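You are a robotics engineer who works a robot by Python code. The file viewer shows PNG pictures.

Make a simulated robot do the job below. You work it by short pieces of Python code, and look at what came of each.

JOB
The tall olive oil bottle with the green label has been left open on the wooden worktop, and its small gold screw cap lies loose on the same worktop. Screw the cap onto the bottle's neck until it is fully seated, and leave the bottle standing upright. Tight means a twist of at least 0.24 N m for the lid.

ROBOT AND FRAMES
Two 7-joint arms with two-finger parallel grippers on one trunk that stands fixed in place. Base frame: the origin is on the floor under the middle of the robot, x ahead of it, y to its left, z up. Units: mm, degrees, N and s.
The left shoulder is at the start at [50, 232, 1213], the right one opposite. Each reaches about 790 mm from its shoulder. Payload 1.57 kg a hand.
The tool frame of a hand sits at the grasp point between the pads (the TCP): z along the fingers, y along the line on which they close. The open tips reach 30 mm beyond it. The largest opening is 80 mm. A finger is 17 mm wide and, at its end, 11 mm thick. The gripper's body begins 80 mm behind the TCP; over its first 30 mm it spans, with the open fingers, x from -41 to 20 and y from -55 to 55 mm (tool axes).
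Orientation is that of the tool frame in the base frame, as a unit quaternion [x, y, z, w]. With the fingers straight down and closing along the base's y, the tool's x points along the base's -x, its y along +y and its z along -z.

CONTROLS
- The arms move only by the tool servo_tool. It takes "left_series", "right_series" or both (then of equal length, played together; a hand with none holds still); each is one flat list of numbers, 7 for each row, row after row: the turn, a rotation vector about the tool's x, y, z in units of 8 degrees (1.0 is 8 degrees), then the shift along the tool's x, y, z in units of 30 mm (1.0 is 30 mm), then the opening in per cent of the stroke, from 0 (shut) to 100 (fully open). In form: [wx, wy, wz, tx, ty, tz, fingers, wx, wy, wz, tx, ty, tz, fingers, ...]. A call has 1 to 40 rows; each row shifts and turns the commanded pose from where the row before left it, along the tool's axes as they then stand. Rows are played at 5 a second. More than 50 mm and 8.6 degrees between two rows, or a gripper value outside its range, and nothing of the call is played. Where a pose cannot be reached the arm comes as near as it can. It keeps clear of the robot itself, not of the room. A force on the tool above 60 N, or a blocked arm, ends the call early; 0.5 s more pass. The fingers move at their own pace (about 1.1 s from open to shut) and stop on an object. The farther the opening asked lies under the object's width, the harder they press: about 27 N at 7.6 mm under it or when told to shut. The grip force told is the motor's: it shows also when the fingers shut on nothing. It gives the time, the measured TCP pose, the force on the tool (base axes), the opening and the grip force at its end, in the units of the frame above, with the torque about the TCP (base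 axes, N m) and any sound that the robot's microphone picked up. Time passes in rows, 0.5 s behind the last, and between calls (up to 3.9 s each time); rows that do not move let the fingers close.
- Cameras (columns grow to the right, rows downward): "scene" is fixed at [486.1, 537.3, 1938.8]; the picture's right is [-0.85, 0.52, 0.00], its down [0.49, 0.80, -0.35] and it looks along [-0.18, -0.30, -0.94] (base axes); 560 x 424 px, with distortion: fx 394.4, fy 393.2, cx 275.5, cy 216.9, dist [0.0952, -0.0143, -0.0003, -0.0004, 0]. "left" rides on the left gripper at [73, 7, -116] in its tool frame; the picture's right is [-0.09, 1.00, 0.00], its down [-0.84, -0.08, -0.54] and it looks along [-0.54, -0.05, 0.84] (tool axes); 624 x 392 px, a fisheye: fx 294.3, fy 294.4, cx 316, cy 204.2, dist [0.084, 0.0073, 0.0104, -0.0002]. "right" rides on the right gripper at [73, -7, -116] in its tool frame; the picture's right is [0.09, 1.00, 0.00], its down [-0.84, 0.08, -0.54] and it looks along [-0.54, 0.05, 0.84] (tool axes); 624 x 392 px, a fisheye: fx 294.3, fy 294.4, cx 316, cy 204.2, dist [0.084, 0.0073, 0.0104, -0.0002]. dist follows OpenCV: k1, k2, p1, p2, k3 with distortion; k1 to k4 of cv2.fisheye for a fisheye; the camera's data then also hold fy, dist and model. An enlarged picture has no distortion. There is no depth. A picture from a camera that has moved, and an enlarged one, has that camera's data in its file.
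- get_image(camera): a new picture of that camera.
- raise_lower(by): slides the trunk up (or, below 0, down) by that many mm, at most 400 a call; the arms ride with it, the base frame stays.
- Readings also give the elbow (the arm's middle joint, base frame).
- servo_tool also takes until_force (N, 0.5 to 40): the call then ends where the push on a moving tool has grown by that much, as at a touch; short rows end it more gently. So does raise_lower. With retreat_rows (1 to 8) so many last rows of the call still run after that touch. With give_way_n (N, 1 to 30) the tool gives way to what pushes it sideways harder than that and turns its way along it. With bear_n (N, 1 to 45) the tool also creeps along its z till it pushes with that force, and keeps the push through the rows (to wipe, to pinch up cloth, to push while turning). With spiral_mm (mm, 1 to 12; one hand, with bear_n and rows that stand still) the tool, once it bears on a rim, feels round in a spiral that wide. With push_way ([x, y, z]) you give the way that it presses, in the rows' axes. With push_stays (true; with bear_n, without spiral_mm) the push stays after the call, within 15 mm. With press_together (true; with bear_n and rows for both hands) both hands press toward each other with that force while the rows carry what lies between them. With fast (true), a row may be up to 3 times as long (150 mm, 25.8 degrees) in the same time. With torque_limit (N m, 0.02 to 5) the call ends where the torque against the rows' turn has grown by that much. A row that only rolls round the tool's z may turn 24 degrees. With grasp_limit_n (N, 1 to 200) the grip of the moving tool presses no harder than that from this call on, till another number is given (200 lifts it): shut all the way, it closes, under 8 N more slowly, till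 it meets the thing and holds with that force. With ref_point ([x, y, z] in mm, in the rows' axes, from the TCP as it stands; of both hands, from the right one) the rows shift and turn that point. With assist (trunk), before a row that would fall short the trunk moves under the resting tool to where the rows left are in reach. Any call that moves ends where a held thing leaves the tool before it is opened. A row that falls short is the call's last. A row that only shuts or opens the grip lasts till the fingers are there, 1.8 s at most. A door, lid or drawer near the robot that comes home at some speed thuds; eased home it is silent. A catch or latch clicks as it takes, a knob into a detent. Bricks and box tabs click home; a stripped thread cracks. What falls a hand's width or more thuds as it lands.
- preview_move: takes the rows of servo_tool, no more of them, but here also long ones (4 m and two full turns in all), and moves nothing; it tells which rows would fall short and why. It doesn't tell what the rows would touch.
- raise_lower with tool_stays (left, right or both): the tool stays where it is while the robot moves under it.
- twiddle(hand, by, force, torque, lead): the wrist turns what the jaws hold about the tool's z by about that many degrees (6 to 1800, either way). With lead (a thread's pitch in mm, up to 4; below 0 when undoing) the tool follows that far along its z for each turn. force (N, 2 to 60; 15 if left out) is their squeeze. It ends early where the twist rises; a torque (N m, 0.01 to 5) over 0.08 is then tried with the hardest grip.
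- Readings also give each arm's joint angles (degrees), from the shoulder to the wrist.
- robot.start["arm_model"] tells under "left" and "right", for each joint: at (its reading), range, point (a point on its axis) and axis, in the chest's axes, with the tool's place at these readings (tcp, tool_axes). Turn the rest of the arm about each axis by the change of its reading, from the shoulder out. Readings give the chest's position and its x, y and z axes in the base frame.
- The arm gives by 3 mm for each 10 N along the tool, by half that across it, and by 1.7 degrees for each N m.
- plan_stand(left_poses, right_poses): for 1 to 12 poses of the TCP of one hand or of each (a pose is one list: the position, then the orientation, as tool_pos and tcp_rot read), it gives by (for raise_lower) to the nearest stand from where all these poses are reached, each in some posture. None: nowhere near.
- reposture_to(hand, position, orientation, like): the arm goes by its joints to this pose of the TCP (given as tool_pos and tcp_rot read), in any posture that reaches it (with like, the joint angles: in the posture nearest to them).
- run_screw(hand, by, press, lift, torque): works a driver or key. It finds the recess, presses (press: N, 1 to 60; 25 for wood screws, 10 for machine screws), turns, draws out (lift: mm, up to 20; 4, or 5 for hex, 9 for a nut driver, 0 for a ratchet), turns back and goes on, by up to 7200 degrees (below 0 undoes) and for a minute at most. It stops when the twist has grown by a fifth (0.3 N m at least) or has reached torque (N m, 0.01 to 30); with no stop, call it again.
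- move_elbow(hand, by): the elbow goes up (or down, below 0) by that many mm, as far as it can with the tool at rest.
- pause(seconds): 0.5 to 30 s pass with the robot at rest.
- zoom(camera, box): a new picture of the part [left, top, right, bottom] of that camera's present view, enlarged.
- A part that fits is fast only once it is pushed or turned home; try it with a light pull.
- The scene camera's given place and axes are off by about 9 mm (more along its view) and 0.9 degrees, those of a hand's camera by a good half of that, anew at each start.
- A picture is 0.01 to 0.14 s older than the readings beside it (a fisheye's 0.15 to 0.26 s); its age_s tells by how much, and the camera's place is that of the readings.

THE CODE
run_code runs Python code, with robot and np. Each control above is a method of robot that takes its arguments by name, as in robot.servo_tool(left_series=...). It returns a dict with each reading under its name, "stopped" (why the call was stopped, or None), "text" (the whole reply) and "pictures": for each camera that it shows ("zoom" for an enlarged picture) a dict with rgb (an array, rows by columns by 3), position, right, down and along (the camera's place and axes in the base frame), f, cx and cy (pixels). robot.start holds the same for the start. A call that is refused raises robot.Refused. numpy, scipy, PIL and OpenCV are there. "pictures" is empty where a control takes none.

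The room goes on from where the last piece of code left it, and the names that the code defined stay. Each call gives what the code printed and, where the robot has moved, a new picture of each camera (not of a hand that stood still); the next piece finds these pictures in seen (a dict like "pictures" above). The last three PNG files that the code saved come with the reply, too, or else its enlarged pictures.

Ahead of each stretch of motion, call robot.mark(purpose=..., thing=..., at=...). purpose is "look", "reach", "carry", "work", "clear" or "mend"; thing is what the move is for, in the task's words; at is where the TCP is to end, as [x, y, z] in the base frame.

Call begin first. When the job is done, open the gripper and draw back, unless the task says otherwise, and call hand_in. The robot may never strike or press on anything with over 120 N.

Request:
begin()

```text
The code runs in /workdir/runs/start0.
time_s: 0.0
left_tool_pos: [194.9, 207.5, 1383.8]
left_tcp_rot: [0.0, 1.0, 0.001, 0.0]
left_force: [0.4, 0.1, -0.3]
left_moment: [-0.04, 0.01, -0.02]
left_finger_gap: 79.8
left_grip_force: 0.1
left_joint angles: [6.1, 142.2, 52.7, 98.6, -18.3, 115.2, -128.0]
left_elbow: [38.6, 399.2, 1455.2]
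right_tool_pos: [348.0, 17.4, 1360.7]
right_tcp_rot: [0.001, 1.0, 0.001, 0.0]
right_force: [0.2, 0.2, -0.1]
right_moment: [0.02, 0.02, -0.03]
right_finger_gap: 80.0
right_grip_force: 0.2
right_joint angles: [140.2, -0.1, -89.8, 57.1, -44.8, 114.7, -112.2]
right_elbow: [238.6, -212.0, 1439.4]
trunk travel left (down, up): [-382.0, 61.0]
chest position: [-0.2, -0.3, 1212.7]
chest axes: [[1.0, 0.0002, 0.0], [-0.0002, 1.0, 0.0], [0.0, 0.0, 1.0]]
at 0 s; pictures: scene, right, left
```

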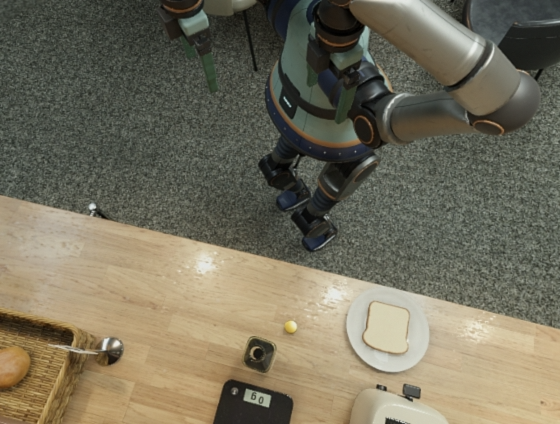

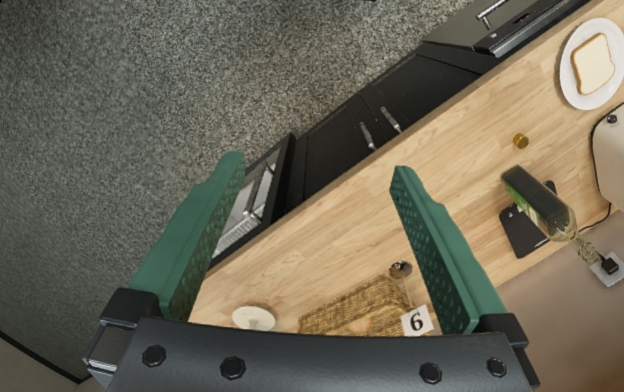

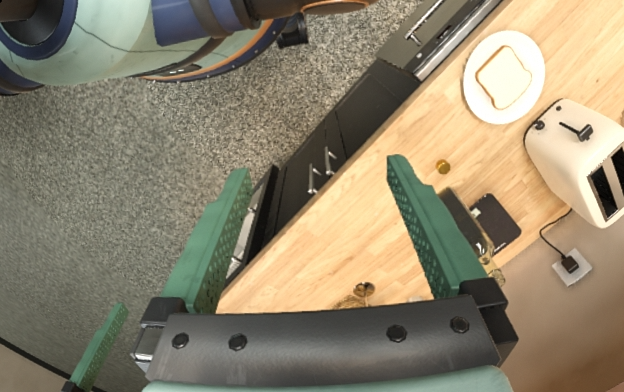

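```python
s=robot.start
print(s.keys())
print(s['arm_model'])
for k,p in s['pictures'].items():
    print(k,{a:b for a,b in p.items() if a!='rgb'})
z1=robot.zoom(camera='scene',box=[225,305,325,385])
z2=robot.zoom(camera='right',box=[480,120,624,290])
z3=robot.zoom(camera='left',box=[410,145,540,300])
for z in (z1,z2,z3):
    print({a:(b if a!='rgb' else b.shape) for a,b in z['pictures']['zoom'].items()})
```

```text
dict_keys(['stopped', 'text', 'time_s', 'left_tool_pos', 'left_tcp_rot', 'left_force', 'left_moment', 'left_finger_gap', 'left_grip_force', 'left_joint angles', 'left_elbow', 'right_tool_pos', 'right_tcp_rot', 'right_force', 'right_moment', 'right_finger_gap', 'right_grip_force', 'right_joint angles', 'right_elbow', 'trunk travel left (down, up)', 'chest position', 'chest axes', 'pictures', 'arm_model'])
{'left': {'at': [6.13, 142.2, 52.66, 98.62, -18.33, 115.16, -128.0], 'range': [[-66.0, 170.0], [-23.0, 147.0], [-147.0, 147.0], [2.0, 144.0], [-164.0, 164.0], [-115.0, 115.0], [-172.0, 172.0]], 'point': [[50.0, 167.7, 0.0], [50.0, 232.1, 0.0], [42.5, 286.2, 69.4], [36.2, 400.0, 242.4], [87.0, 345.2, 298.3], [195.0, 207.0, 380.8], [195.0, 207.0, 325.8]], 'axis': [[0.0, -1.0, 0.0], [0.9943, 0.0, 0.1068], [0.0844, -0.6128, -0.7857], [0.8302, 0.4792, -0.2846], [-0.5574, 0.713, -0.4253], [0.7878, 0.6159, 0.0], [-0.0001, 0.0002, 1.0]], 'slides': [False, False, False, False, False, False, False], 'tcp': [195.0, 207.0, 170.8], 'tool_axes': [[-1.0, -0.0002, -0.0001], [-0.0002, 1.0, -0.0002], [0.0001, -0.0002, -1.0]]}, 'right': {'at': [140.23, -0.08, -89.79, 57.1, -44.8, 114.65, -112.24], 'range': [[-66.0, 170.0], [-23.0, 147.0], [-147.0, 147.0], [2.0, 144.0], [-164.0, 164.0], [-115.0, 115.0], [-172.0, 172.0]], 'point': [[50.0, -167.7, 0.0], [50.0, -232.1, 0.0], [106.5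, -232.0, 67.9], [238.3, -211.7, 226.4], [280.5, -145.9, 277.4], [347.3, 17.0, 358.6], [347.3, 17.0, 303.6]], 'axis': [[0.0, -1.0, 0.0], [0.7686, 0.0, -0.6397], [0.6397, 0.0014, 0.7686], [-0.7686, -0.0036, 0.6397], [0.3444, 0.8403, 0.4186], [-0.9252, 0.3794, -0.0003], [0.0009, 0.0013, -1.0]], 'slides': [False, False, False, False, False, False, False], 'tcp': [347.5, 17.2, 148.6], 'tool_axes': [[-1.0, 0.001, -0.0009], [0.001, 1.0, 0.0013], [0.0009, 0.0013, -1.0]]}}
scene {'position': array([ 486.1,  537.3, 1938.8]), 'right': array([-0.8533,  0.5214,  0.    ]), 'down': array([ 0.4877,  0.798 , -0.354 ]), 'along': array([-0.1846, -0.302 , -0.9353]), 'f': 394.4, 'cx': 275.5, 'cy': 216.9, 'fy': 393.2, 'dist': array([ 0.0952, -0.0143, -0.0003, -0.0004,  0.    ]), 'model': 'radial', 'age_s': 0.045}
right {'position': array([ 274.5,    9. , 1477.7]), 'right': array([-0.0908,  0.9958,  0.0015]), 'down': array([0.8366, 0.0755, 0.5426]), 'along': array([ 0.5403,  0.0504, -0.8399]), 'f': 294.3, 'cx': 316.0, 'cy': 204.2, 'fy': 294.4, 'dist': array([ 0.084 ,  0.0073,  0.0104, -0.0002]), 'model': 'fisheye', 'age_s': 0.22}
left {'position': array([ 121.6,  214.3, 1501.2]), 'right': array([9.170e-02, 9.958e-01, 2.000e-04]), 'down': array([ 0.8359, -0.077 ,  0.5435]), 'along': array([ 0.5413, -0.0495, -0.8394]), 'f': 294.3, 'cx': 316.0, 'cy': 204.2, 'fy': 294.4, 'dist': array([ 0.084 ,  0.0073,  0.0104, -0.0002]), 'model': 'fisheye', 'age_s': 0.181}
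{'position': array([ 486.1,  537.3, 1938.8]), 'right': array([-0.8533,  0.5214,  0.    ]), 'down': array([ 0.4877,  0.798 , -0.354 ]), 'along': array([-0.1846, -0.302 , -0.9353]), 'f': 2120.1, 'cx': 282.5, 'cy': -472.4, 'age_s': 0.045, 'rgb': (420, 560, 3)}
{'position': array([ 274.5,    9. , 1477.7]), 'right': array([-0.0908,  0.9958,  0.0015]), 'down': array([0.8366, 0.0755, 0.5426]), 'along': array([ 0.5403,  0.0504, -0.8399]), 'f': 725.5, 'cx': -438.4, 'cy': 309.1, 'age_s': 0.22, 'rgb': (624, 624, 3)}
{'position': array([ 121.6,  214.3, 1501.2]), 'right': array([9.170e-02, 9.958e-01, 2.000e-04]), 'down': array([ 0.8359, -0.077 ,  0.5435]), 'along': array([ 0.5413, -0.0495, -0.8394]), 'f': 992.7, 'cx': -305.5, 'cy': 235.3, 'age_s': 0.181, 'rgb': (624, 624, 3)}
at 0 s; pictures: 002_zoom.png, 003_zoom.png, 004_zoom.png
```

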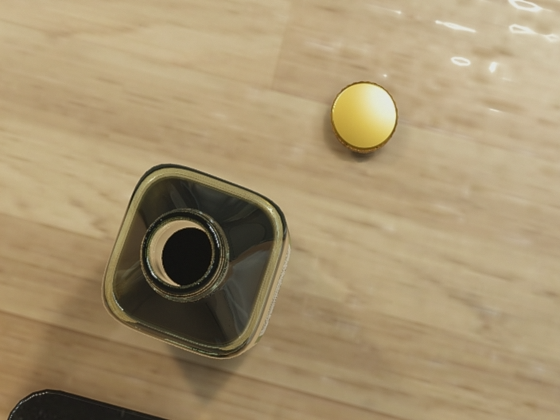

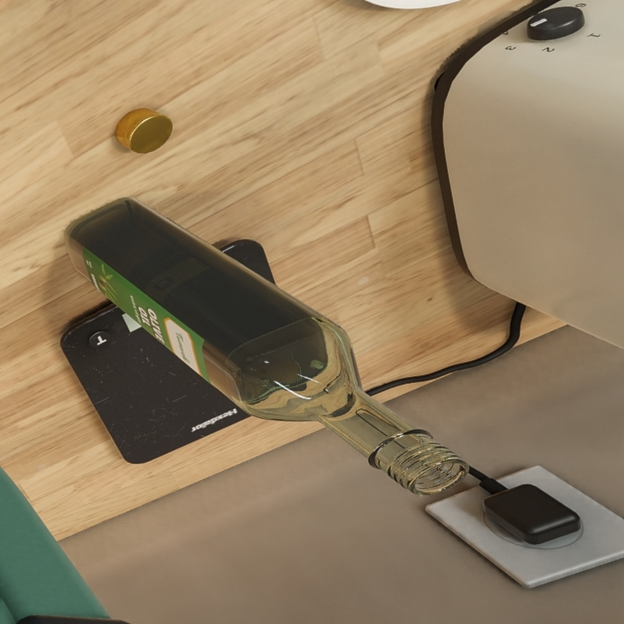

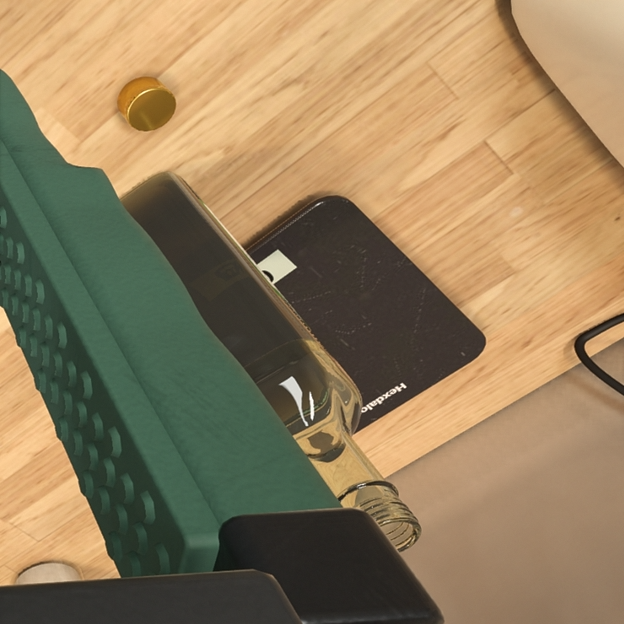

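```python
import cv2
from scipy.spatial.transform import Rotation as R
from PIL import Image
def ray(p,u,v):
    m=p.get('model')
    if m=='fisheye':
        K=np.array([[p['f'],0,p['cx']],[0,p['fy'],p['cy']],[0,0,1.]])
        x,y=cv2.fisheye.undistortPoints(np.array([[[u,v]]],float),K,np.array(p['dist'],float))[0,0]
    elif m=='radial':
        K=np.array([[p['f'],0,p['cx']],[0,p['fy'],p['cy']],[0,0,1.]])
        x,y=cv2.undistortPoints(np.array([[[u,v]]],float),K,np.array(p['dist'],float))[0,0]
    else:
        x=(u-p['cx'])/p['f']; y=(v-p['cy'])/p.get('fy',p['f'])
    d=x*np.array(p['right'])+y*np.array(p['down'])+np.array(p['along'])
    return np.array(p['position'],float),d/np.linalg.norm(d)
def tri(rs):
    A=np.zeros((3,3));b=np.zeros(3)
    for o,d in rs:
        M=np.eye(3)-np.outer(d,d);A+=M;b+=M@o
    x=np.linalg.solve(A,b)
    return x,[round(float(np.linalg.norm(np.cross(x-o,d))),1) for o,d in rs]
def onz(r,z):
    o,d=r; return o+d*(z-o[2])/d[2]
def proj(p,X):
    v=np.array(X,float)-p['position']; c=np.array([v@p['right'],v@p['down'],v@p['along']])
    m=p.get('model')
    if m:
        K=np.array([[p['f'],0,p['cx']],[0,p['fy'],p['cy']],[0,0,1.]])
        if m=='fisheye': return cv2.fisheye.projectPoints(c.reshape(1,1,3),np.zeros(3),np.zeros(3),K,np.array(p['dist'],float))[0].ravel()
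        return cv2.projectPoints(c.reshape(1,1,3),np.zeros(3),np.zeros(3),K,np.array(p['dist'],float))[0].ravel()
    return np.array([p['cx']+p['f']*c[0]/c[2],p['cy']+p['f']*c[1]/c[2]])
np.set_printoptions(precision=2,suppress=True)
Z1,Z2,Z3=[z['pictures']['zoom'] for z in (z1,z2,z3)]
S0=s['pictures']
print('cap',tri([ray(Z1,365,115),ray(Z2,152,134),ray(Z3,152,110)]))
print('cap hands',tri([ray(Z2,152,134),ray(Z3,152,110)]))
print('mouth',tri([ray(Z1,182,253),ray(Z2,441,477),ray(Z3,398,533)]))
print('mouth',tri([ray(Z2,441,477),ray(Z3,398,533)]))
a=robot.zoom(camera='scene',box=[170,250,470,424])
b=robot.zoom(camera='right',box=[555,215,615,275])
c=robot.zoom(camera='right',box=[490,125,550,195])
Z4,Z5,Z6=[z['pictures']['zoom'] for z in (a,b,c)]
```

```text
cap (array([414.  , 474.55, 943.75]), [8.7, 6.3, 3.0])
cap hands (array([419.75, 475.35, 938.82]), [2.0, 2.0])
mouth (array([ 506.52,  497.86, 1202.02]), [5.0, 7.4, 3.7])
mouth (array([ 515.13,  504.39, 1196.36]), [4.6, 4.6])
at 0 s; pictures: 005_zoom.png, 006_zoom.png, 007_zoom.png
```

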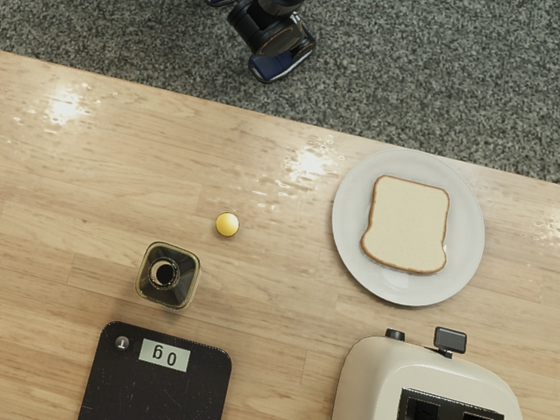

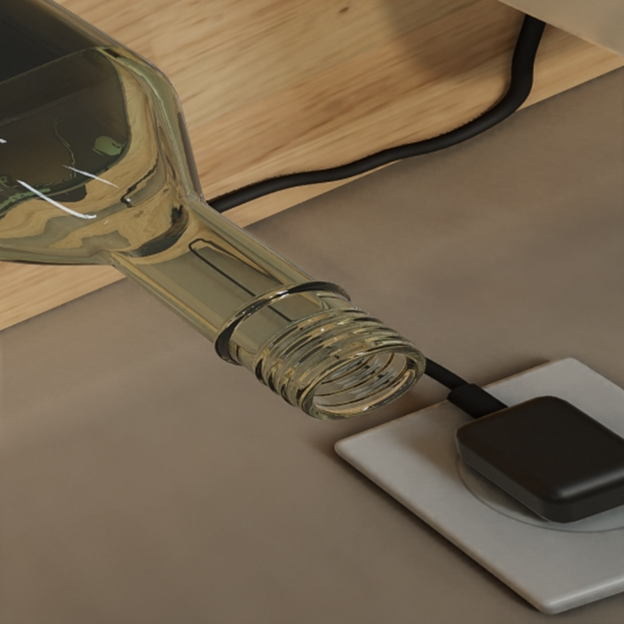

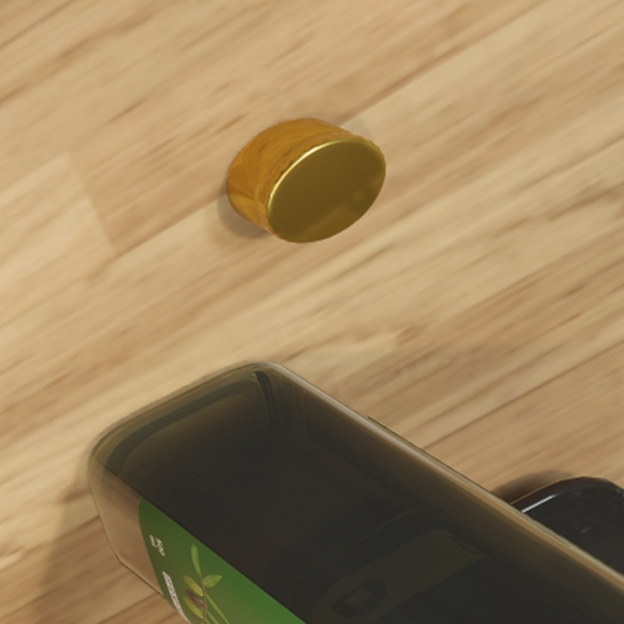

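```python
def Rdown(yaw):
    return R.from_euler('z',yaw,degrees=True)*R.from_quat([0,1,0,0])
for nm,uv,z in [('c1',(153,163),1120),('c2',(291,203),1120),('c3',(243,365),1120),('c4',(97,312),1120)]:
    print(nm,onz(ray(Z1,*uv),z))
for nm,uv in [('edge1',(0,52)),('edge2',(559,186)),('scale1',(105,320)),('scale2',(232,352)),('plate',(408,228)),('plateL',(332,228)),('toaster',(345,345))]:
    print(nm,onz(ray(Z4,*uv),922))
def show(r):
    print(r['text'] if isinstance(r,dict) else r)
show(robot.plan_stand(left_poses=[[417,475,955]+list(Rdown(15).as_quat()),[510,500,1250]+list(Rdown(15).as_quat())]))
d=np.array([460,732,0.]);d/=np.linalg.norm(d)
Rr=R.from_matrix(np.c_[[0,0,1],np.cross(d,[0,0,1]),d])
for back in (20,60,100):
    try: show(robot.plan_stand(right_poses=[list(np.array([510,500,1080])-back*d)+list(Rr.as_quat())]))
    except Exception as e: print(e)
a=robot.zoom(camera='scene',box=[140,0,400,150])
b=robot.zoom(camera='left',box=[180,130,460,330])
Zf0=b['pictures']['zoom']
```

```text
c1 [ 496.86  462.85 1120.  ]
c2 [ 460.59  501.6  1120.  ]
c3 [ 504.33  539.95 1120.  ]
c4 [ 540.24  497.08 1120.  ]
edge1 [555.2  107.09 922.  ]
edge2 [ -0.01 667.11 922.  ]
scale1 [598.86 496.   922.  ]
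scale2 [482.07 610.55 922.  ]
plate [205.34 605.27 922.  ]
plateL [290.46 553.26 922.  ]
toaster [357.66 677.23 922.  ]
by: None
by: None
by: None
by: None
at 0 s; pictures: scene, 012_zoom.png, 013_zoom.png
```

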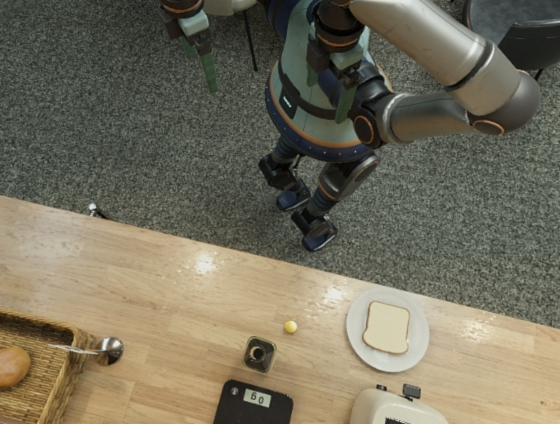

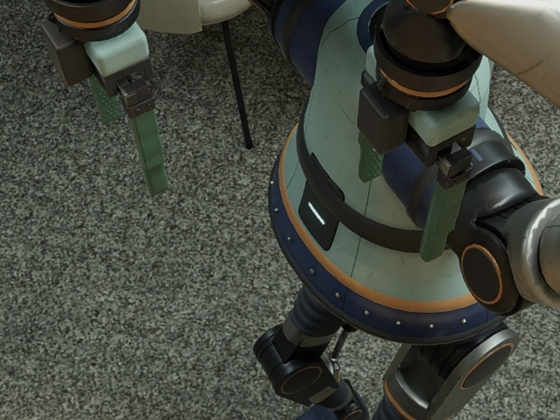

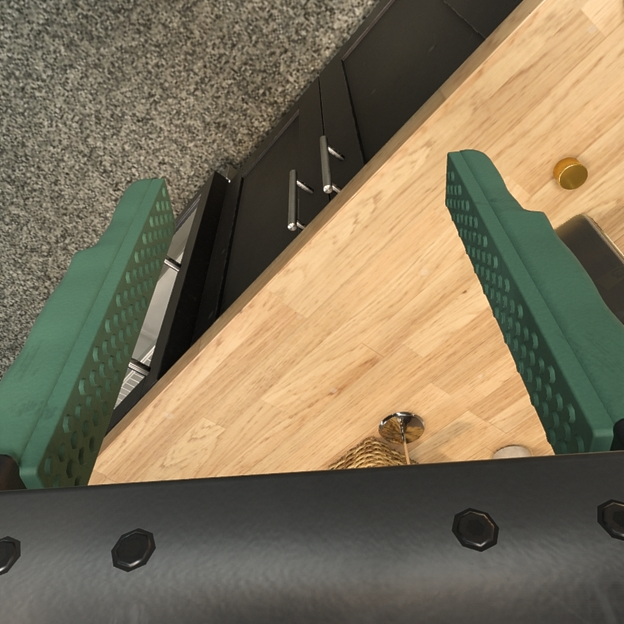

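```python
from scipy.optimize import least_squares
AM=s['arm_model']
def fk(hand,q):
    m=AM[hand];T=np.eye(4);pts=[]
    for i in range(7):
        a=np.array(m['axis'][i]);a=a/np.linalg.norm(a);p=np.array(m['point'][i])
        pts.append(T[:3,:3]@p+T[:3,3])
        Ri=R.from_rotvec(a*np.radians(q[i]-m['at'][i])).as_matrix()
        Ti=np.eye(4);Ti[:3,:3]=Ri;Ti[:3,3]=p-Ri@p
        T=T@Ti
    return T[:3,:3]@np.array(m['tcp'])+T[:3,3],T[:3,:3]@np.array(m['tool_axes']).T,np.array(pts)
for h in ('left','right'):
  for e in (2,10,20,30,40,50):
    q=list(AM[h]['at']);q[3]=e
    p,Rm,pts=fk(h,q);print(h,e,np.linalg.norm(pts[5]-pts[1]))
for P in ([417,475,955],[417,475,1250],[510,500,1205],[510,500,1220],[510,500,1235],[510,500,1250],[503,497,1240]):
    for yaw in (15,):
        r=robot.plan_stand(left_poses=[P+list(Rdown(yaw).as_quat())]);print(P,yaw,r['text'])
def rows_between(p0,R0,p1,R1,n,g):
    rv=(R0.inv()*R1).as_rotvec()/n;out=[];Rc=R0
    for i in range(n):
        t=Rc.inv().apply((np.array(p1)-np.array(p0))/n)
        out+=list(np.degrees(rv)/8)+list(t/30)+[g];Rc=Rc*R.from_rotvec(rv)
    return out
p0=np.array(s['left_tool_pos']);R0=R.from_quat(s['left_tcp_rot'])
rows=rows_between(p0,R0,[417,475,1100],Rdown(15),3,100)+rows_between([417,475,1100],Rdown(15),[417,475,955],Rdown(15),1,100)+rows_between([417,475,955],Rdown(15),[417,475,1250],Rdown(15),2,100)+rows_between([417,475,1250],Rdown(15),[510,500,1250],Rdown(15),2,100)+rows_between([510,500,1250],Rdown(15),[510,500,1215],Rdown(15),2,100)
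print(robot.preview_move(left_series=rows)['text'])
```

```text
left 2 580.1147290341147
left 10 580.7896138929441
left 20 577.656161282462
left 30 570.1276009167359
left 40 558.2612782902717
left 50 542.1475853524742
right 2 580.1723276130226
right 10 580.8454912073611
right 20 577.7094860902621
right 30 570.1779456949191
right 40 558.308237335289
right 50 542.1907772679217
[417, 475, 955] 15 by: 0.0
[417, 475, 1250] 15 by: 0.0
[510, 500, 1205] 15 by: None
[510, 500, 1220] 15 by: None
[510, 500, 1235] 15 by: None
[510, 500, 1250] 15 by: None
[503, 497, 1240] 15 by: None
left hand would fall short: row 8, 9, 10 (row 8: joint 6, 7 at its end (1 is at the shoulder); short by 35.0 mm and 0.0 degrees; another posture of the arm reaches the last pose; with assist the robot looks for a place from which the rows are in reach)
at 0 s; pictures: scene
```

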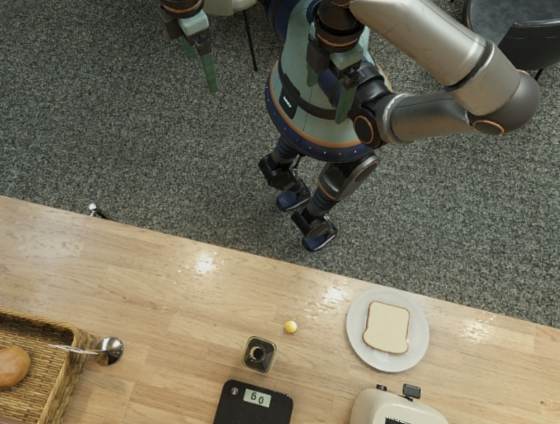

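```python
for P in ([510,500,1210],[510,500,1240]):
    print(P,[(yaw,robot.plan_stand(left_poses=[P+list(Rdown(yaw).as_quat())])['by']) for yaw in range(-180,180,30)])
def ik(hand,P,Rt,chz,q0,w=0.002):
    rg=np.array(AM[hand]['range'])
    def f(q):
        p,Rm,_=fk(hand,q)
        return np.r_[p+[0,0,chz]-np.array(P),200*(R.from_matrix(Rm).inv()*Rt).as_rotvec(),w*(q-np.array(q0))]
    r=least_squares(f,np.clip(q0,rg[:,0]+.01,rg[:,1]-.01),bounds=(rg[:,0],rg[:,1]))
    return r.x,np.linalg.norm(r.fun[:6]),fk(hand,r.x)[2][3]+[0,0,chz]
for chz in (1213,1273):
    q=AM['left']['at']
    for P,yaw in (([300,340,1300],20),([417,475,1100],30),([417,475,955],30),([417,475,1240],60),([510,500,1240],90),([510,500,1210],90)):
        q,e,el=ik('left',P,Rdown(yaw),chz,q);print(chz,P,yaw,q,round(e,1),el)
```

```text
[510, 500, 1210] [(-180, None), (-150, None), (-120, None), (-90, None), (-60, None), (-30, None), (0, None), (30, None), (60, None), (90, None), (120, None), (150, None)]
[510, 500, 1240] [(-180, None), (-150, None), (-120, None), (-90, None), (-60, None), (-30, None), (0, None), (30, None), (60, None), (90, None), (120, None), (150, None)]
1213 [300, 340, 1300] 20 [  -0.19  126.65   35.01  100.07  -44.62  110.26 -129.4 ] 0.0 [  67.03  461.52 1397.97]
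1213 [417, 475, 1100] 30 [ -27.58  117.5    22.25   86.14  -65.2    84.1  -143.37] 0.0 [ 132.51  489.82 1330.94]
1213 [417, 475, 955] 30 [ -47.14  115.74   20.65   88.59  -69.74   62.46 -141.5 ] 0.0 [ 161.18  494.31 1290.61]
1213 [417, 475, 1240] 60 [ -21.49  130.19   24.16   69.14  -54.16   99.99 -121.45] 0.0 [ 138.91  451.77 1389.  ]
1213 [510, 500, 1240] 90 [ -62.61  147.     89.23   11.41 -100.06  114.87 -114.  ] 1.5 [ 279.17  375.64 1331.4 ]
1213 [510, 500, 1210] 90 [ -66.    137.82   90.8    28.85  -96.58  113.7  -104.58] 0.0 [ 261.6   414.96 1307.49]
1273 [300, 340, 1300] 20 [   0.1   119.62   31.29  111.07  -49.93  104.19 -125.28] 0.0 [  66.84  482.99 1427.63]
1273 [417, 475, 1100] 30 [ -33.75  115.29   20.83   88.91  -68.2    75.82 -142.  ] 0.0 [ 139.03  495.34 1372.58]
1273 [417, 475, 955] 30 [ -59.49  118.15   22.52   85.35  -68.74   52.92 -142.17] 0.0 [ 184.92  488.16 1331.02]
1273 [417, 475, 1240] 60 [ -21.57  125.33   20.58   78.4   -57.13   91.86 -117.98] 0.0 [ 132.15  468.29 1429.86]
1273 [510, 500, 1240] 90 [ -50.03  141.38   27.02   37.95  -45.08   95.05 -105.95] 0.0 [ 242.16  408.79 1410.81]
1273 [510, 500, 1210] 90 [ -50.09  139.07   26.37   44.    -45.84   90.06 -103.76] 0.0 [ 236.65  418.32 1405.74]
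at 0 s; pictures: scene
```

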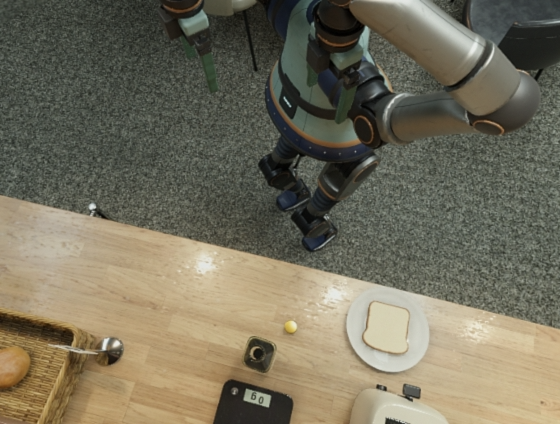

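```python
def path_rows(wps,g=100):
    rows=[]
    for (pa,ya),(pb,yb) in zip(wps[:-1],wps[1:]):
        n=max(1,int(np.ceil(abs(yb-ya)/60)))
        for i in range(n):
            A=np.array(pa)+(np.array(pb)-np.array(pa))*i/n;B=np.array(pa)+(np.array(pb)-np.array(pa))*(i+1)/n
            rows+=rows_between(A,Rdown(ya+(yb-ya)*i/n),B,Rdown(ya+(yb-ya)*(i+1)/n),1,g)
    return rows
dz=58
for name,w in (('opt1',[(p0,0),([414,474,1100],325),([414,474,955],325),([414,474,1240-dz],334),([508,500,1245-dz],345),([508,500,1212-dz],345),([508,500,1212-dz],40)]),
               ('opt2',[(p0,0),([414,474,1100],30),([414,474,955],30),([414,474,1060-dz],30),([414,474,1240-dz],230),([508,500,1245-dz],345),([508,500,1212-dz],345),([508,500,1212-dz],40)])):
    rows=path_rows(w);print(name,len(rows)//7,robot.preview_move(left_series=rows)['text'])
print(onz(ray(Z1,365,115),940),onz(ray(Z1,182,253),1200))
a=robot.zoom(camera='scene',box=[140,0,260,100])['pictures']['zoom']
b=robot.zoom(camera='scene',box=[270,0,420,130])['pictures']['zoom']
def drawbox(p,P,Rm,xs,ys,zs,img):
    C=[(x,y,z) for x in xs for y in ys for z in zs]
    for i,c1 in enumerate(C):
        for c2 in C[i+1:]:
            if sum(u!=v for u,v in zip(c1,c2))==1:
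                cv2.line(img,tuple(int(t) for t in proj(p,P+Rm.apply(c1))),tuple(int(t) for t in proj(p,P+Rm.apply(c2))),(255,0,0),1)
ia=np.clip(a['rgb']*1.6,0,255).astype(np.uint8);ib=np.clip(b['rgb']*1.6,0,255).astype(np.uint8)
drawbox(a,np.array(s['right_tool_pos']),R.from_quat(s['right_tcp_rot']),(-41,20),(-55,55),(-80,-110),ia)
drawbox(b,p0,R0,(-41,20),(-55,55),(-80,-110),ib)
Image.fromarray(np.hstack([ia,ib])).resize((1680,630)).save('h.png')
```

```text
opt1 16 every row is in reach
opt2 16 every row is in reach
[406.19 478.71 940.  ] [ 501.99  499.76 1200.  ]
at 0 s; pictures: scene, h.png
```

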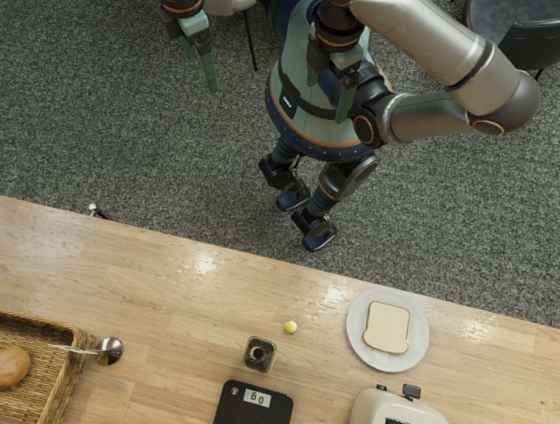

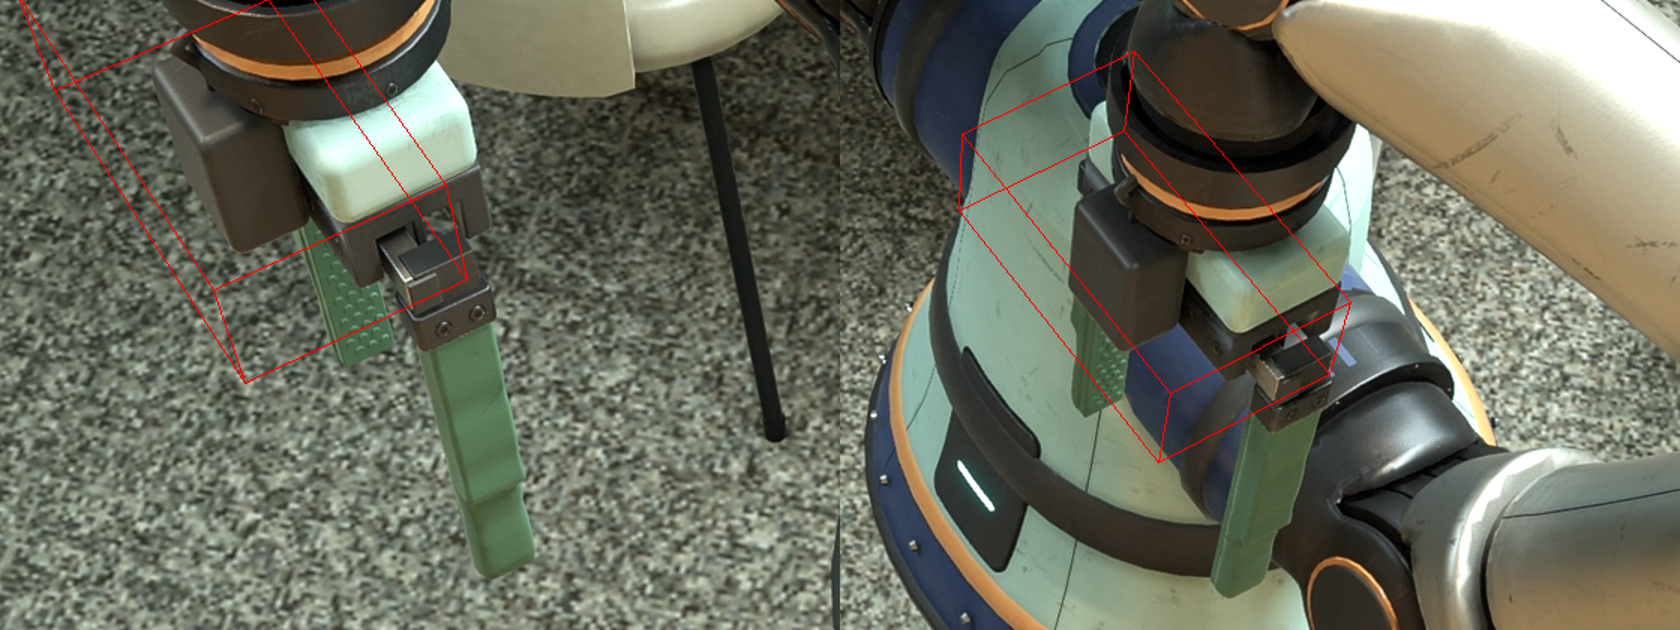

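```python
last=s
def pose(r=None,h='left'):
    r=r or last
    return np.array(r[h+'_tool_pos'],float),R.from_quat(r[h+'_tcp_rot'])
def rows_from(poses,g,start=None):
    pc,Rc=start or pose();out=[]
    for i,(P,Rm) in enumerate(poses):
        gi=g[i] if np.ndim(g) else g
        out+=list(np.degrees((Rc.inv()*Rm).as_rotvec())/8)+list(Rc.inv().apply(np.array(P)-pc)/30)+[gi]
        pc,Rc=np.array(P,float),Rm
    return [float(x) for x in out]
def yawof(Rm):
    x=Rm.apply([-1,0,0]);return np.degrees(np.arctan2(x[1],x[0]))%360
def rep(r):
    global last
    last=r;P,Rm=pose(r)
    print('t',r['time_s'],'stop',r['stopped'],'P',P,'yaw',round(yawof(Rm),1),'zaxis',np.round(Rm.apply([0,0,1])*57.3,2)[:2],'F',r['left_force'],'M',r['left_moment'],'gap',r['left_finger_gap'],'grip',r['left_grip_force'],'q',r['left_joint angles'],'chest',r['chest position'])
def appr(t):
    a=1-(1-t)**1.6
    return np.array([p0[0]+(414-p0[0])*a,p0[1]+(474-p0[1])*a,p0[2]+(1110-p0[2])*t**1.3]),Rdown(325*t)
N=39
AP=[appr((i+1)/N) for i in range(N)]
print(robot.preview_move(left_series=rows_from(AP,70))['text'])
shots=[(s,S0['left'])]
robot.mark(purpose='reach',thing='gold screw cap',at=[414,474,955])
r=robot.servo_tool(left_series=rows_from(AP[:15],70));rep(r)
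print(AP[14][0],yawof(AP[14][1]))
g=robot.get_image(camera='left');shots.append((r,g['pictures']['left']))
print(g.keys())
```

```text
every row is in reach
t 3.5 stop None P [ 313.5  351.3 1303.4] yaw 125.0 zaxis [-0.26 -0.25] F [-1.2, 0.3, -0.2] M [-0.01, 0.02, 0.03] gap 55.8 grip 0.0 q [5.0, 137.5, 18.8, 96.0, -38.4, 102.8, -36.6] chest [-0.2, -0.5, 1212.9]
[ 313.24  351.44 1304.74] 125.00000000000001
dict_keys(['stopped', 'text', 'taken', 'pictures'])
at 4 s; pictures: scene, left
```

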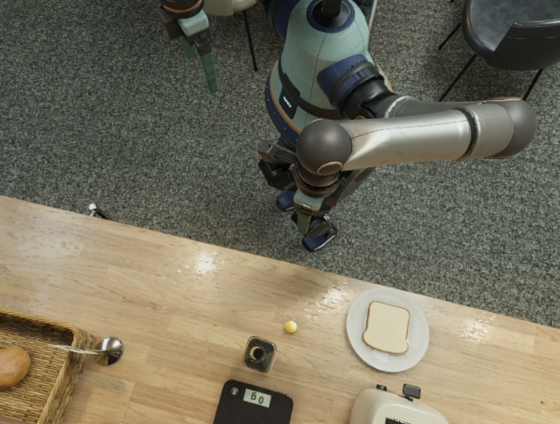

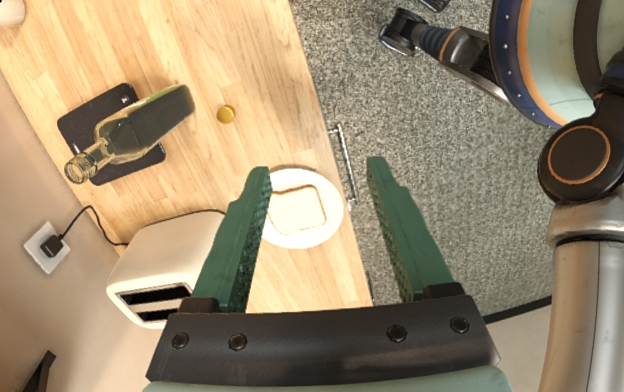

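```python
def zm(cam,box): return robot.zoom(camera=cam,box=[int(b) for b in box])['pictures']['zoom']
B1=zm('left',[50,135,120,205]);B2=zm('left',[195,85,255,145]);B3=zm('left',[100,10,350,260])
print(B1['position'],shots[-1][1]['position'],g['text'])
print(r['text'])
```

```text
[ 350.2  287.3 1421.1] [ 350.2  287.3 1421.1] taken
time_s: 3.5
left_tool_pos: [313.5, 351.3, 1303.4]
left_tcp_rot: [0.887, -0.462, -0.001, 0.003]
left_force: [-1.2, 0.3, -0.2]
left_moment: [-0.01, 0.02, 0.03]
left_finger_gap: 55.8
left_grip_force: 0.0
left_joint angles: [5.0, 137.5, 18.8, 96.0, -38.4, 102.8, -36.6]
left_elbow: [49.0, 426.1, 1434.2]
right_tool_pos: [348.0, 17.2, 1360.7]
right_tcp_rot: [0.001, 1.0, 0.001, 0.001]
right_force: [0.2, 0.1, 0.2]
right_moment: [0.0, 0.0, 0.02]
right_finger_gap: 80.0
right_grip_force: 0.0
right_joint angles: [140.2, -0.1, -89.8, 57.2, -44.8, 114.6, -112.2]
right_elbow: [237.8, -213.1, 1441.0]
left joints allow a turn about the tool's z of: [150.0, -210.0]
trunk travel left (down, up): [-382.0, 61.0]
chest position: [-0.2, -0.5, 1212.9]
chest axes: [[1.0, 0.0, 0.0], [0.0, 1.0, 0.0002], [0.0, -0.0002, 1.0]]
at 4 s; pictures: 058_zoom.png, 059_zoom.png, 060_zoom.png
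```

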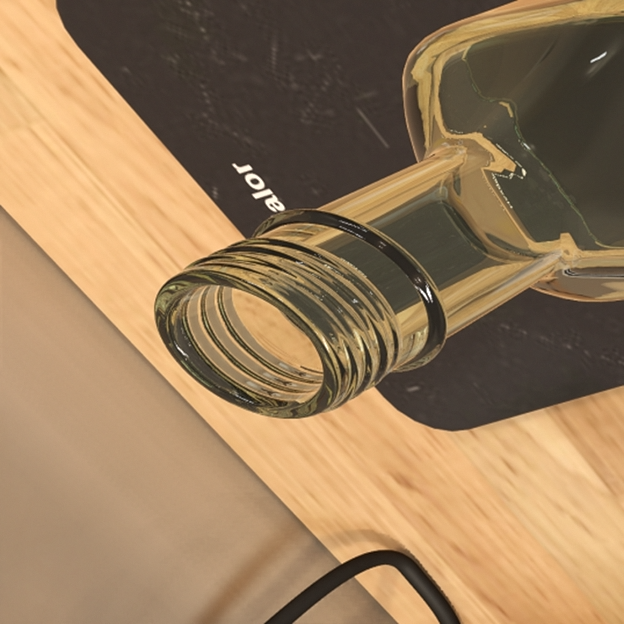

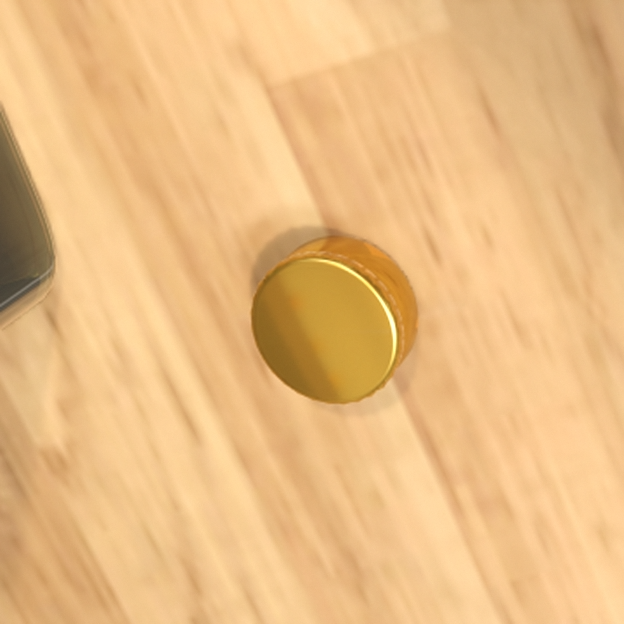

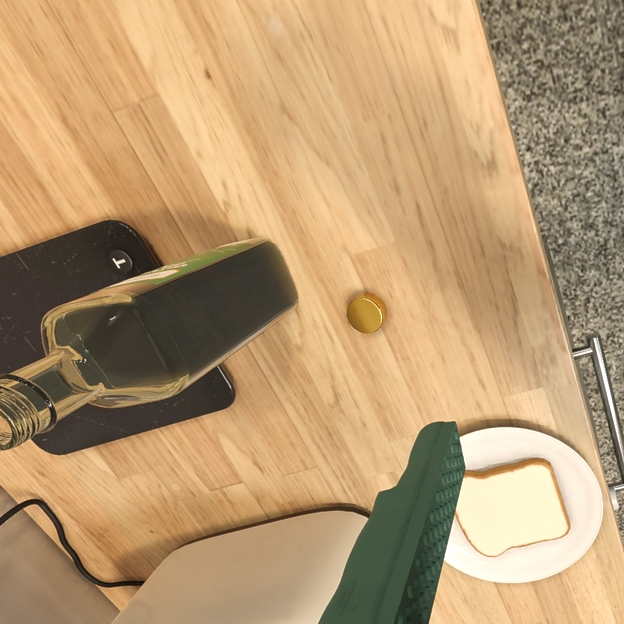

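```python
rB=r
print('cap',tri([ray(Z1,365,115),ray(Z2,152,134),ray(Z3,152,110),ray(B2,325,331)]))
print('mouth',tri([ray(Z1,182,253),ray(Z5,362,382),ray(Z3,398,533),ray(B1,245,344)]))
r=robot.servo_tool(left_series=rows_from(AP[15:],70,start=AP[14]));rep(r);rC=r
g=robot.get_image(camera='left');shots.append((r,g['pictures']['left']))
u,v=proj(shots[-1][1],[413,474,938])
C1=zm('left',[u-40,v-40,u+40,v+40]);C2=zm('left',[170,0,470,300]);C3=zm('left',[245,110,395,260])
print(r['text'])
```

```text
cap (array([414.97, 474.82, 943.54]), [9.4, 5.5, 2.9, 2.6])
mouth (array([ 506.64,  497.64, 1201.17]), [5.2, 8.1, 3.0, 1.2])
t 8.8 stop None P [ 413.7  473.  1111.1] yaw 325.3 zaxis [-0.1  -0.33] F [-0.1, 0.9, 0.1] M [0.0, 0.04, -0.05] gap 55.8 grip 0.0 q [-20.6, 134.6, -1.3, 86.2, -43.8, 71.3, 141.3] chest [-0.5, -0.3, 1213.5]
time_s: 8.8
left_tool_pos: [413.7, 473.0, 1111.1]
left_tcp_rot: [0.298, 0.955, -0.003, 0.0]
left_force: [-0.1, 0.9, 0.1]
left_moment: [0.0, 0.04, -0.05]
left_finger_gap: 55.8
left_grip_force: 0.0
left_joint angles: [-20.6, 134.6, -1.3, 86.2, -43.8, 71.3, 141.3]
left_elbow: [141.3, 443.4, 1398.4]
right_tool_pos: [348.0, 17.5, 1360.8]
right_tcp_rot: [0.001, 1.0, 0.001, 0.001]
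right_force: [-0.3, -0.5, 0.2]
right_moment: [0.0, -0.03, -0.01]
right_finger_gap: 80.0
right_grip_force: 0.2
right_joint angles: [140.3, -0.2, -89.8, 56.8, -44.8, 114.8, -112.3]
right_elbow: [237.1, -207.6, 1440.2]
left joints allow a turn about the tool's z of: [320.0, -40.0]
trunk travel left (down, up): [-382.0, 61.0]
chest position: [-0.5, -0.3, 1213.5]
chest axes: [[1.0, 0.0, 0.0], [0.0, 1.0, 0.0], [0.0, 0.0, 1.0]]
at 9 s; pictures: scene, left, 063_zoom.png, 064_zoom.png, 065_zoom.png
```

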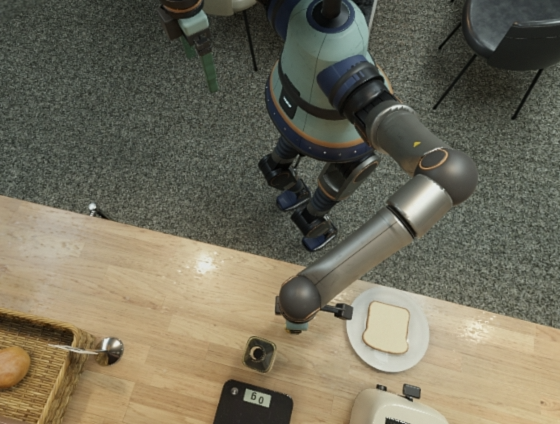

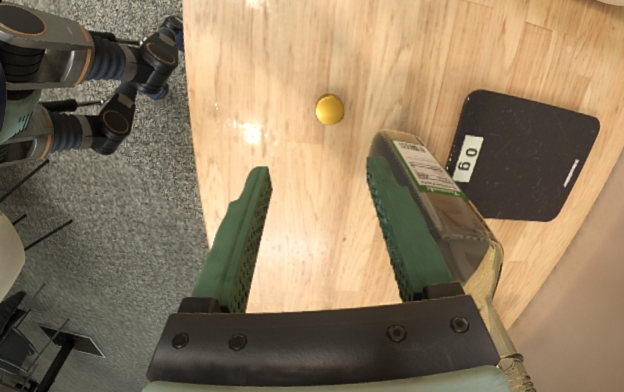

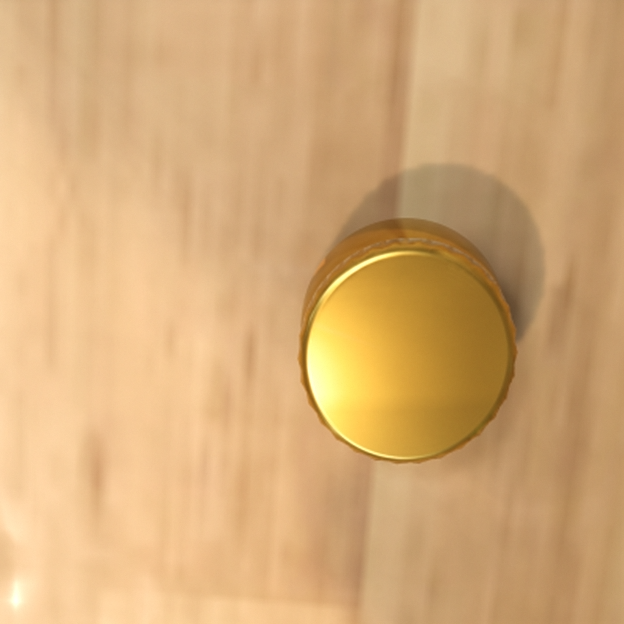

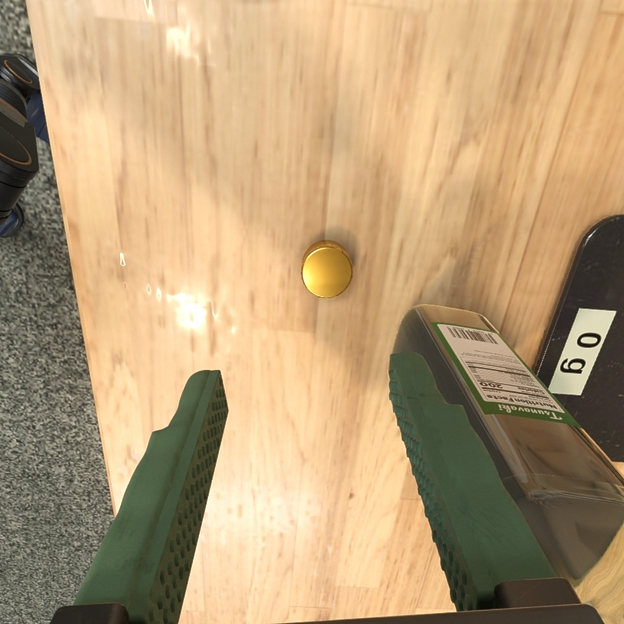

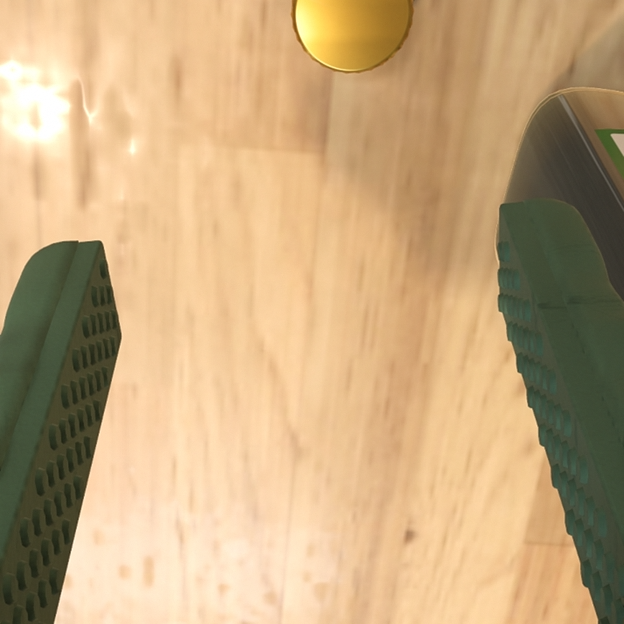

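```python
def corr(p,d):
    # d: rot (deg, cam axes), trans (mm, cam axes)
    M=np.c_[p['right'],p['down'],p['along']]
    M2=M@R.from_rotvec(np.radians(d[:3])).as_matrix()
    q=dict(p);q['position']=p['position']+M@d[3:6];q['right'],q['down'],q['along']=M2.T
    return q
def projN(p,X):
    c=(np.asarray(X,float)-p['position'])@np.c_[p['right'],p['down'],p['along']]
    if p.get('model'):
        K=np.array([[p['f'],0,p['cx']],[0,p['fy'],p['cy']],[0,0,1.]])
        fn=cv2.fisheye.projectPoints if p['model']=='fisheye' else cv2.projectPoints
        return fn(np.ascontiguousarray(c.reshape(-1,1,3)),np.zeros(3),np.zeros(3),K,np.array(p['dist'],float))[0].reshape(c.shape[:-1]+(2,))
    return np.stack([p['cx']+p['f']*c[...,0]/c[...,2],p['cy']+p['f']*c[...,1]/c[...,2]],-1)
X0,Y0,W=200,200,500
def ortho(p,z):
    xs,ys=np.meshgrid(np.arange(W)+X0,np.arange(W)+Y0)
    uv=projN(p,np.stack([xs,ys,np.full_like(xs,0)+z],-1)).astype(np.float32)
    return cv2.remap(p['rgb'],uv[...,0],uv[...,1],cv2.INTER_LINEAR)
def hp(im):
    g=np.log(im[...,1].astype(np.float32)+im[...,2]+20);return cv2.GaussianBlur(g,(0,0),0.9)-cv2.GaussianBlur(g,(0,0),4)
def woodmask(im):
    h=cv2.cvtColor(im,cv2.COLOR_RGB2HSV);m=((h[...,0]>8)&(h[...,0]<22)&(h[...,1]>45)&(h[...,1]<160)&(h[...,2]>110)).astype(np.uint8)
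    return cv2.erode(m,np.ones((9,9),np.uint8))
def match(pa,pb,z,sr=18,hw=18,thr=0.7):
    A=ortho(pa,z);B=ortho(pb,z);a,b=hp(A),hp(B);ma,mb=woodmask(A),woodmask(B);out=[]
    for y in range(hw+sr,W-hw-sr,14):
        for x in range(hw+sr,W-hw-sr,14):
            if ma[y-hw:y+hw+1,x-hw:x+hw+1].min()==0: continue
            res=cv2.matchTemplate(b[y-hw-sr:y+hw+sr+1,x-hw-sr:x+hw+sr+1],a[y-hw:y+hw+1,x-hw:x+hw+1],cv2.TM_CCOEFF_NORMED)
            _,mx,_,(i,j)=cv2.minMaxLoc(res)
            if mx<thr or i in(0,2*sr) or j in(0,2*sr): continue
            xb,yb=x+i-sr,y+j-sr
            if mb[yb-hw:yb+hw+1,xb-hw:xb+hw+1].min()==0: continue
            n=res[j-1:j+2,i-1:i+2].astype(float)
            gr=np.array([n[1,2]-n[1,0],n[2,1]-n[0,1]])/2;hxy=(n[2,2]+n[0,0]-n[0,2]-n[2,0])/4
            H=np.array([[n[1,2]+n[1,0]-2*n[1,1],hxy],[hxy,n[2,1]+n[0,1]-2*n[1,1]]]);d=-np.linalg.solve(H,gr)
            if abs(d).max()>1.2: continue
            out.append((projN(pa,[x+X0,y+Y0,z]),projN(pb,[xb+d[0]+X0,yb+d[1]+Y0,z])))
    return out
views={'A1':(Z3,0),'A2':(Zf0,0),'B':(B3,0),'C':(C2,0),'R':(Z2,1),'S':(Z4,2),'S1':(Z1,2)}
def raysN(p,uv):
    uv=np.asarray(uv,float);d=np.c_[(uv[:,0]-p['cx'])/p['f'],(uv[:,1]-p['cy'])/p['f'],np.ones(len(uv))]@np.c_[p['right'],p['down'],p['along']].T
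    return d
def onzN(p,uv,z):
    d=raysN(p,uv);return p['position']+d*((z-p['position'][2])/d[:,2])[:,None]
capobs=[(Z1,2,(365,115)),(Z6,1,(326,190)),(Z3,0,(152,110)),(B2,0,(325,331)),(C1,0,(409,355))]
mouthobs=[(Z1,2,(182,253)),(Z5,1,(362,382)),(B1,0,(245,344))]
x=np.r_[np.zeros(18),924,414,475,942,506,498,1200]
def solve(x,Ms):
    def f(x):
        out=[]
        for a,b,ua,ub in Ms:
            pa=corr(views[a][0],x[6*views[a][1]:][:6]);pb=corr(views[b][0],x[6*views[b][1]:][:6])
            out.append(((onzN(pa,ua,x[18])-onzN(pb,ub,x[18]))[:,:2]/0.5*min(1,np.sqrt(12/len(ua)))).ravel())
        for obs,X in ((capobs,x[19:22]),(mouthobs,x[22:25])):
            for p,c,uv in obs:
                o,d=ray(corr(p,x[6*c:6*c+6]),*uv);out.append(np.cross(X-o,d)/0.5)
        out.append(x[:18]/np.r_[[.35]*3,[3]*3,[.35]*3,[3]*3,[.6]*3,5,5,9])
        return np.concatenate(out)
    rr=least_squares(f,x,loss='soft_l1');return rr.x,np.sqrt(np.diag(np.linalg.inv(rr.jac.T@rr.jac)))
pairs=[('C','B'),('C','A1'),('C','A2'),('B','A1'),('B','A2'),('B','R'),('C','R'),('B','S'),('C','S1'),('A1','R')]
for it in range(2):
    Ms=[]
    for a,b in pairs:
        m=match(corr(views[a][0],x[6*views[a][1]:][:6]),corr(views[b][0],x[6*views[b][1]:][:6]),x[18],sr=18 if it==0 else 5)
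        if len(m)>1: Ms.append((a,b,np.array([k[0] for k in m]),np.array([k[1] for k in m])))
    x,sd=solve(x,Ms);print(x,'\n',sd)
for a,b,ua,ub in Ms:
    pa=corr(views[a][0],x[6*views[a][1]:][:6]);pb=corr(views[b][0],x[6*views[b][1]:][:6]);e=(onzN(pa,ua,x[18])-onzN(pb,ub,x[18]))[:,:2]
    print(a,b,len(ua),np.median(e,0),np.median(abs(e),0))
XC=x.copy()
```

```text
[  -0.15   -0.07    0.12   -0.63   -1.96   -7.04    0.03   -0.1    -0.42
   -0.42    0.74    3.74   -0.62   -0.8    -0.44   -2.62    0.07   -7.7
  905.54  424.1   481.37  925.26  517.27  503.19 1194.79] 
 [0.04 0.02 0.04 0.2  2.05 3.17 0.1  0.11 0.08 0.81 2.12 3.2  0.24 0.12
 0.08 2.22 4.11 4.15 3.76 0.34 0.34 3.81 0.82 1.11 3.62]
[  -0.2    -0.06    0.07   -0.52   -2.15   -7.52    0.05   -0.04   -0.44
   -0.56    1.15    4.3    -0.6    -0.8    -0.54   -2.97    0.16   -8.41
  905.91  424.    481.49  925.69  517.35  503.36 1194.93] 
 [0.04 0.02 0.03 0.18 2.17 3.35 0.1  0.1  0.07 0.75 2.23 3.39 0.24 0.12
 0.07 2.2  4.06 4.3  3.98 0.34 0.33 4.03 0.8  1.09 3.85]
C B 155 [-0.01  0.03] [0.16 0.12]
C A1 57 [-0.18 -0.14] [0.18 0.16]
C A2 101 [0.07 0.39] [0.17 0.49]
B A1 78 [-0.02  0.15] [0.05 0.17]
B A2 86 [ 0.05 -0.41] [0.08 0.42]
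B R 142 [0.02 0.06] [0.03 0.12]
C R 77 [-0.05 -0.04] [0.19 0.06]
B S 216 [-0.02  0.1 ] [0.13 0.12]
C S1 16 [-0.03 -0.12] [0.13 0.15]
A1 R 71 [-0.01  0.01] [0.07 0.09]
at 9 s; pictures: none, as the robot has not moved
```

```python
def totool(p,r):
    P,Rm=pose(r);q=dict(p);q['position']=Rm.inv().apply(p['position']-P)
    for k in('right','down','along'):q[k]=Rm.inv().apply(p[k])
    return q
for nm,d in(('nom',np.zeros(6)),('cal',XC[:6])):
    c=totool(corr(C3,d),rC);a=totool(corr(Zf0,d),s)
    print(nm,c['position'],a['position'])
    for uv in((102,241),(121,337),(500,204),(497,298)):print('  C',onz(ray(c,*uv),30))
    for uv in((163,178),(174,222),(447,153),(446,200)):print('  A',onz(ray(a,*uv),30))
F1=zm('left',[245,155,290,200]);F2=zm('left',[350,145,395,190])
u,v=proj(corr(robot.get_image(camera='right')['pictures']['right'],XC[6:12]),pose()[0]+[0,0,-15]);print(u,v)
F3=zm('right',[u-30,v-30,u+30,v+30])
```

```text
nom [  73.04    6.81 -115.17] [  73.3     7.03 -117.39]
  C [  7.3 -25.6  30. ]
  C [ -7.77 -25.68  30.  ]
  C [ 7.51 28.14 30.  ]
  C [-6.65 27.69 30.  ]
  A [  5.77 -37.87  30.  ]
  A [ -8.31 -37.78  30.  ]
  A [ 6.12 39.8  30.  ]
  A [-8.21 40.11 30.  ]
cal [  78.94    6.85 -120.34] [  79.22    7.07 -122.53]
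  C [ 10.29 -26.96  30.  ]
  C [ -5.38 -27.07  30.  ]
  C [10.42 28.79 30.  ]
  C [-4.29 28.31 30.  ]
  A [  8.76 -39.68  30.  ]
  A [ -5.86 -39.62  30.  ]
  A [ 9.01 40.83 30.  ]
  A [-5.87 41.15 30.  ]
574.2553126908263 173.7616053186098
at 9 s; pictures: 067_zoom.png, 068_zoom.png, 070_zoom.png
```

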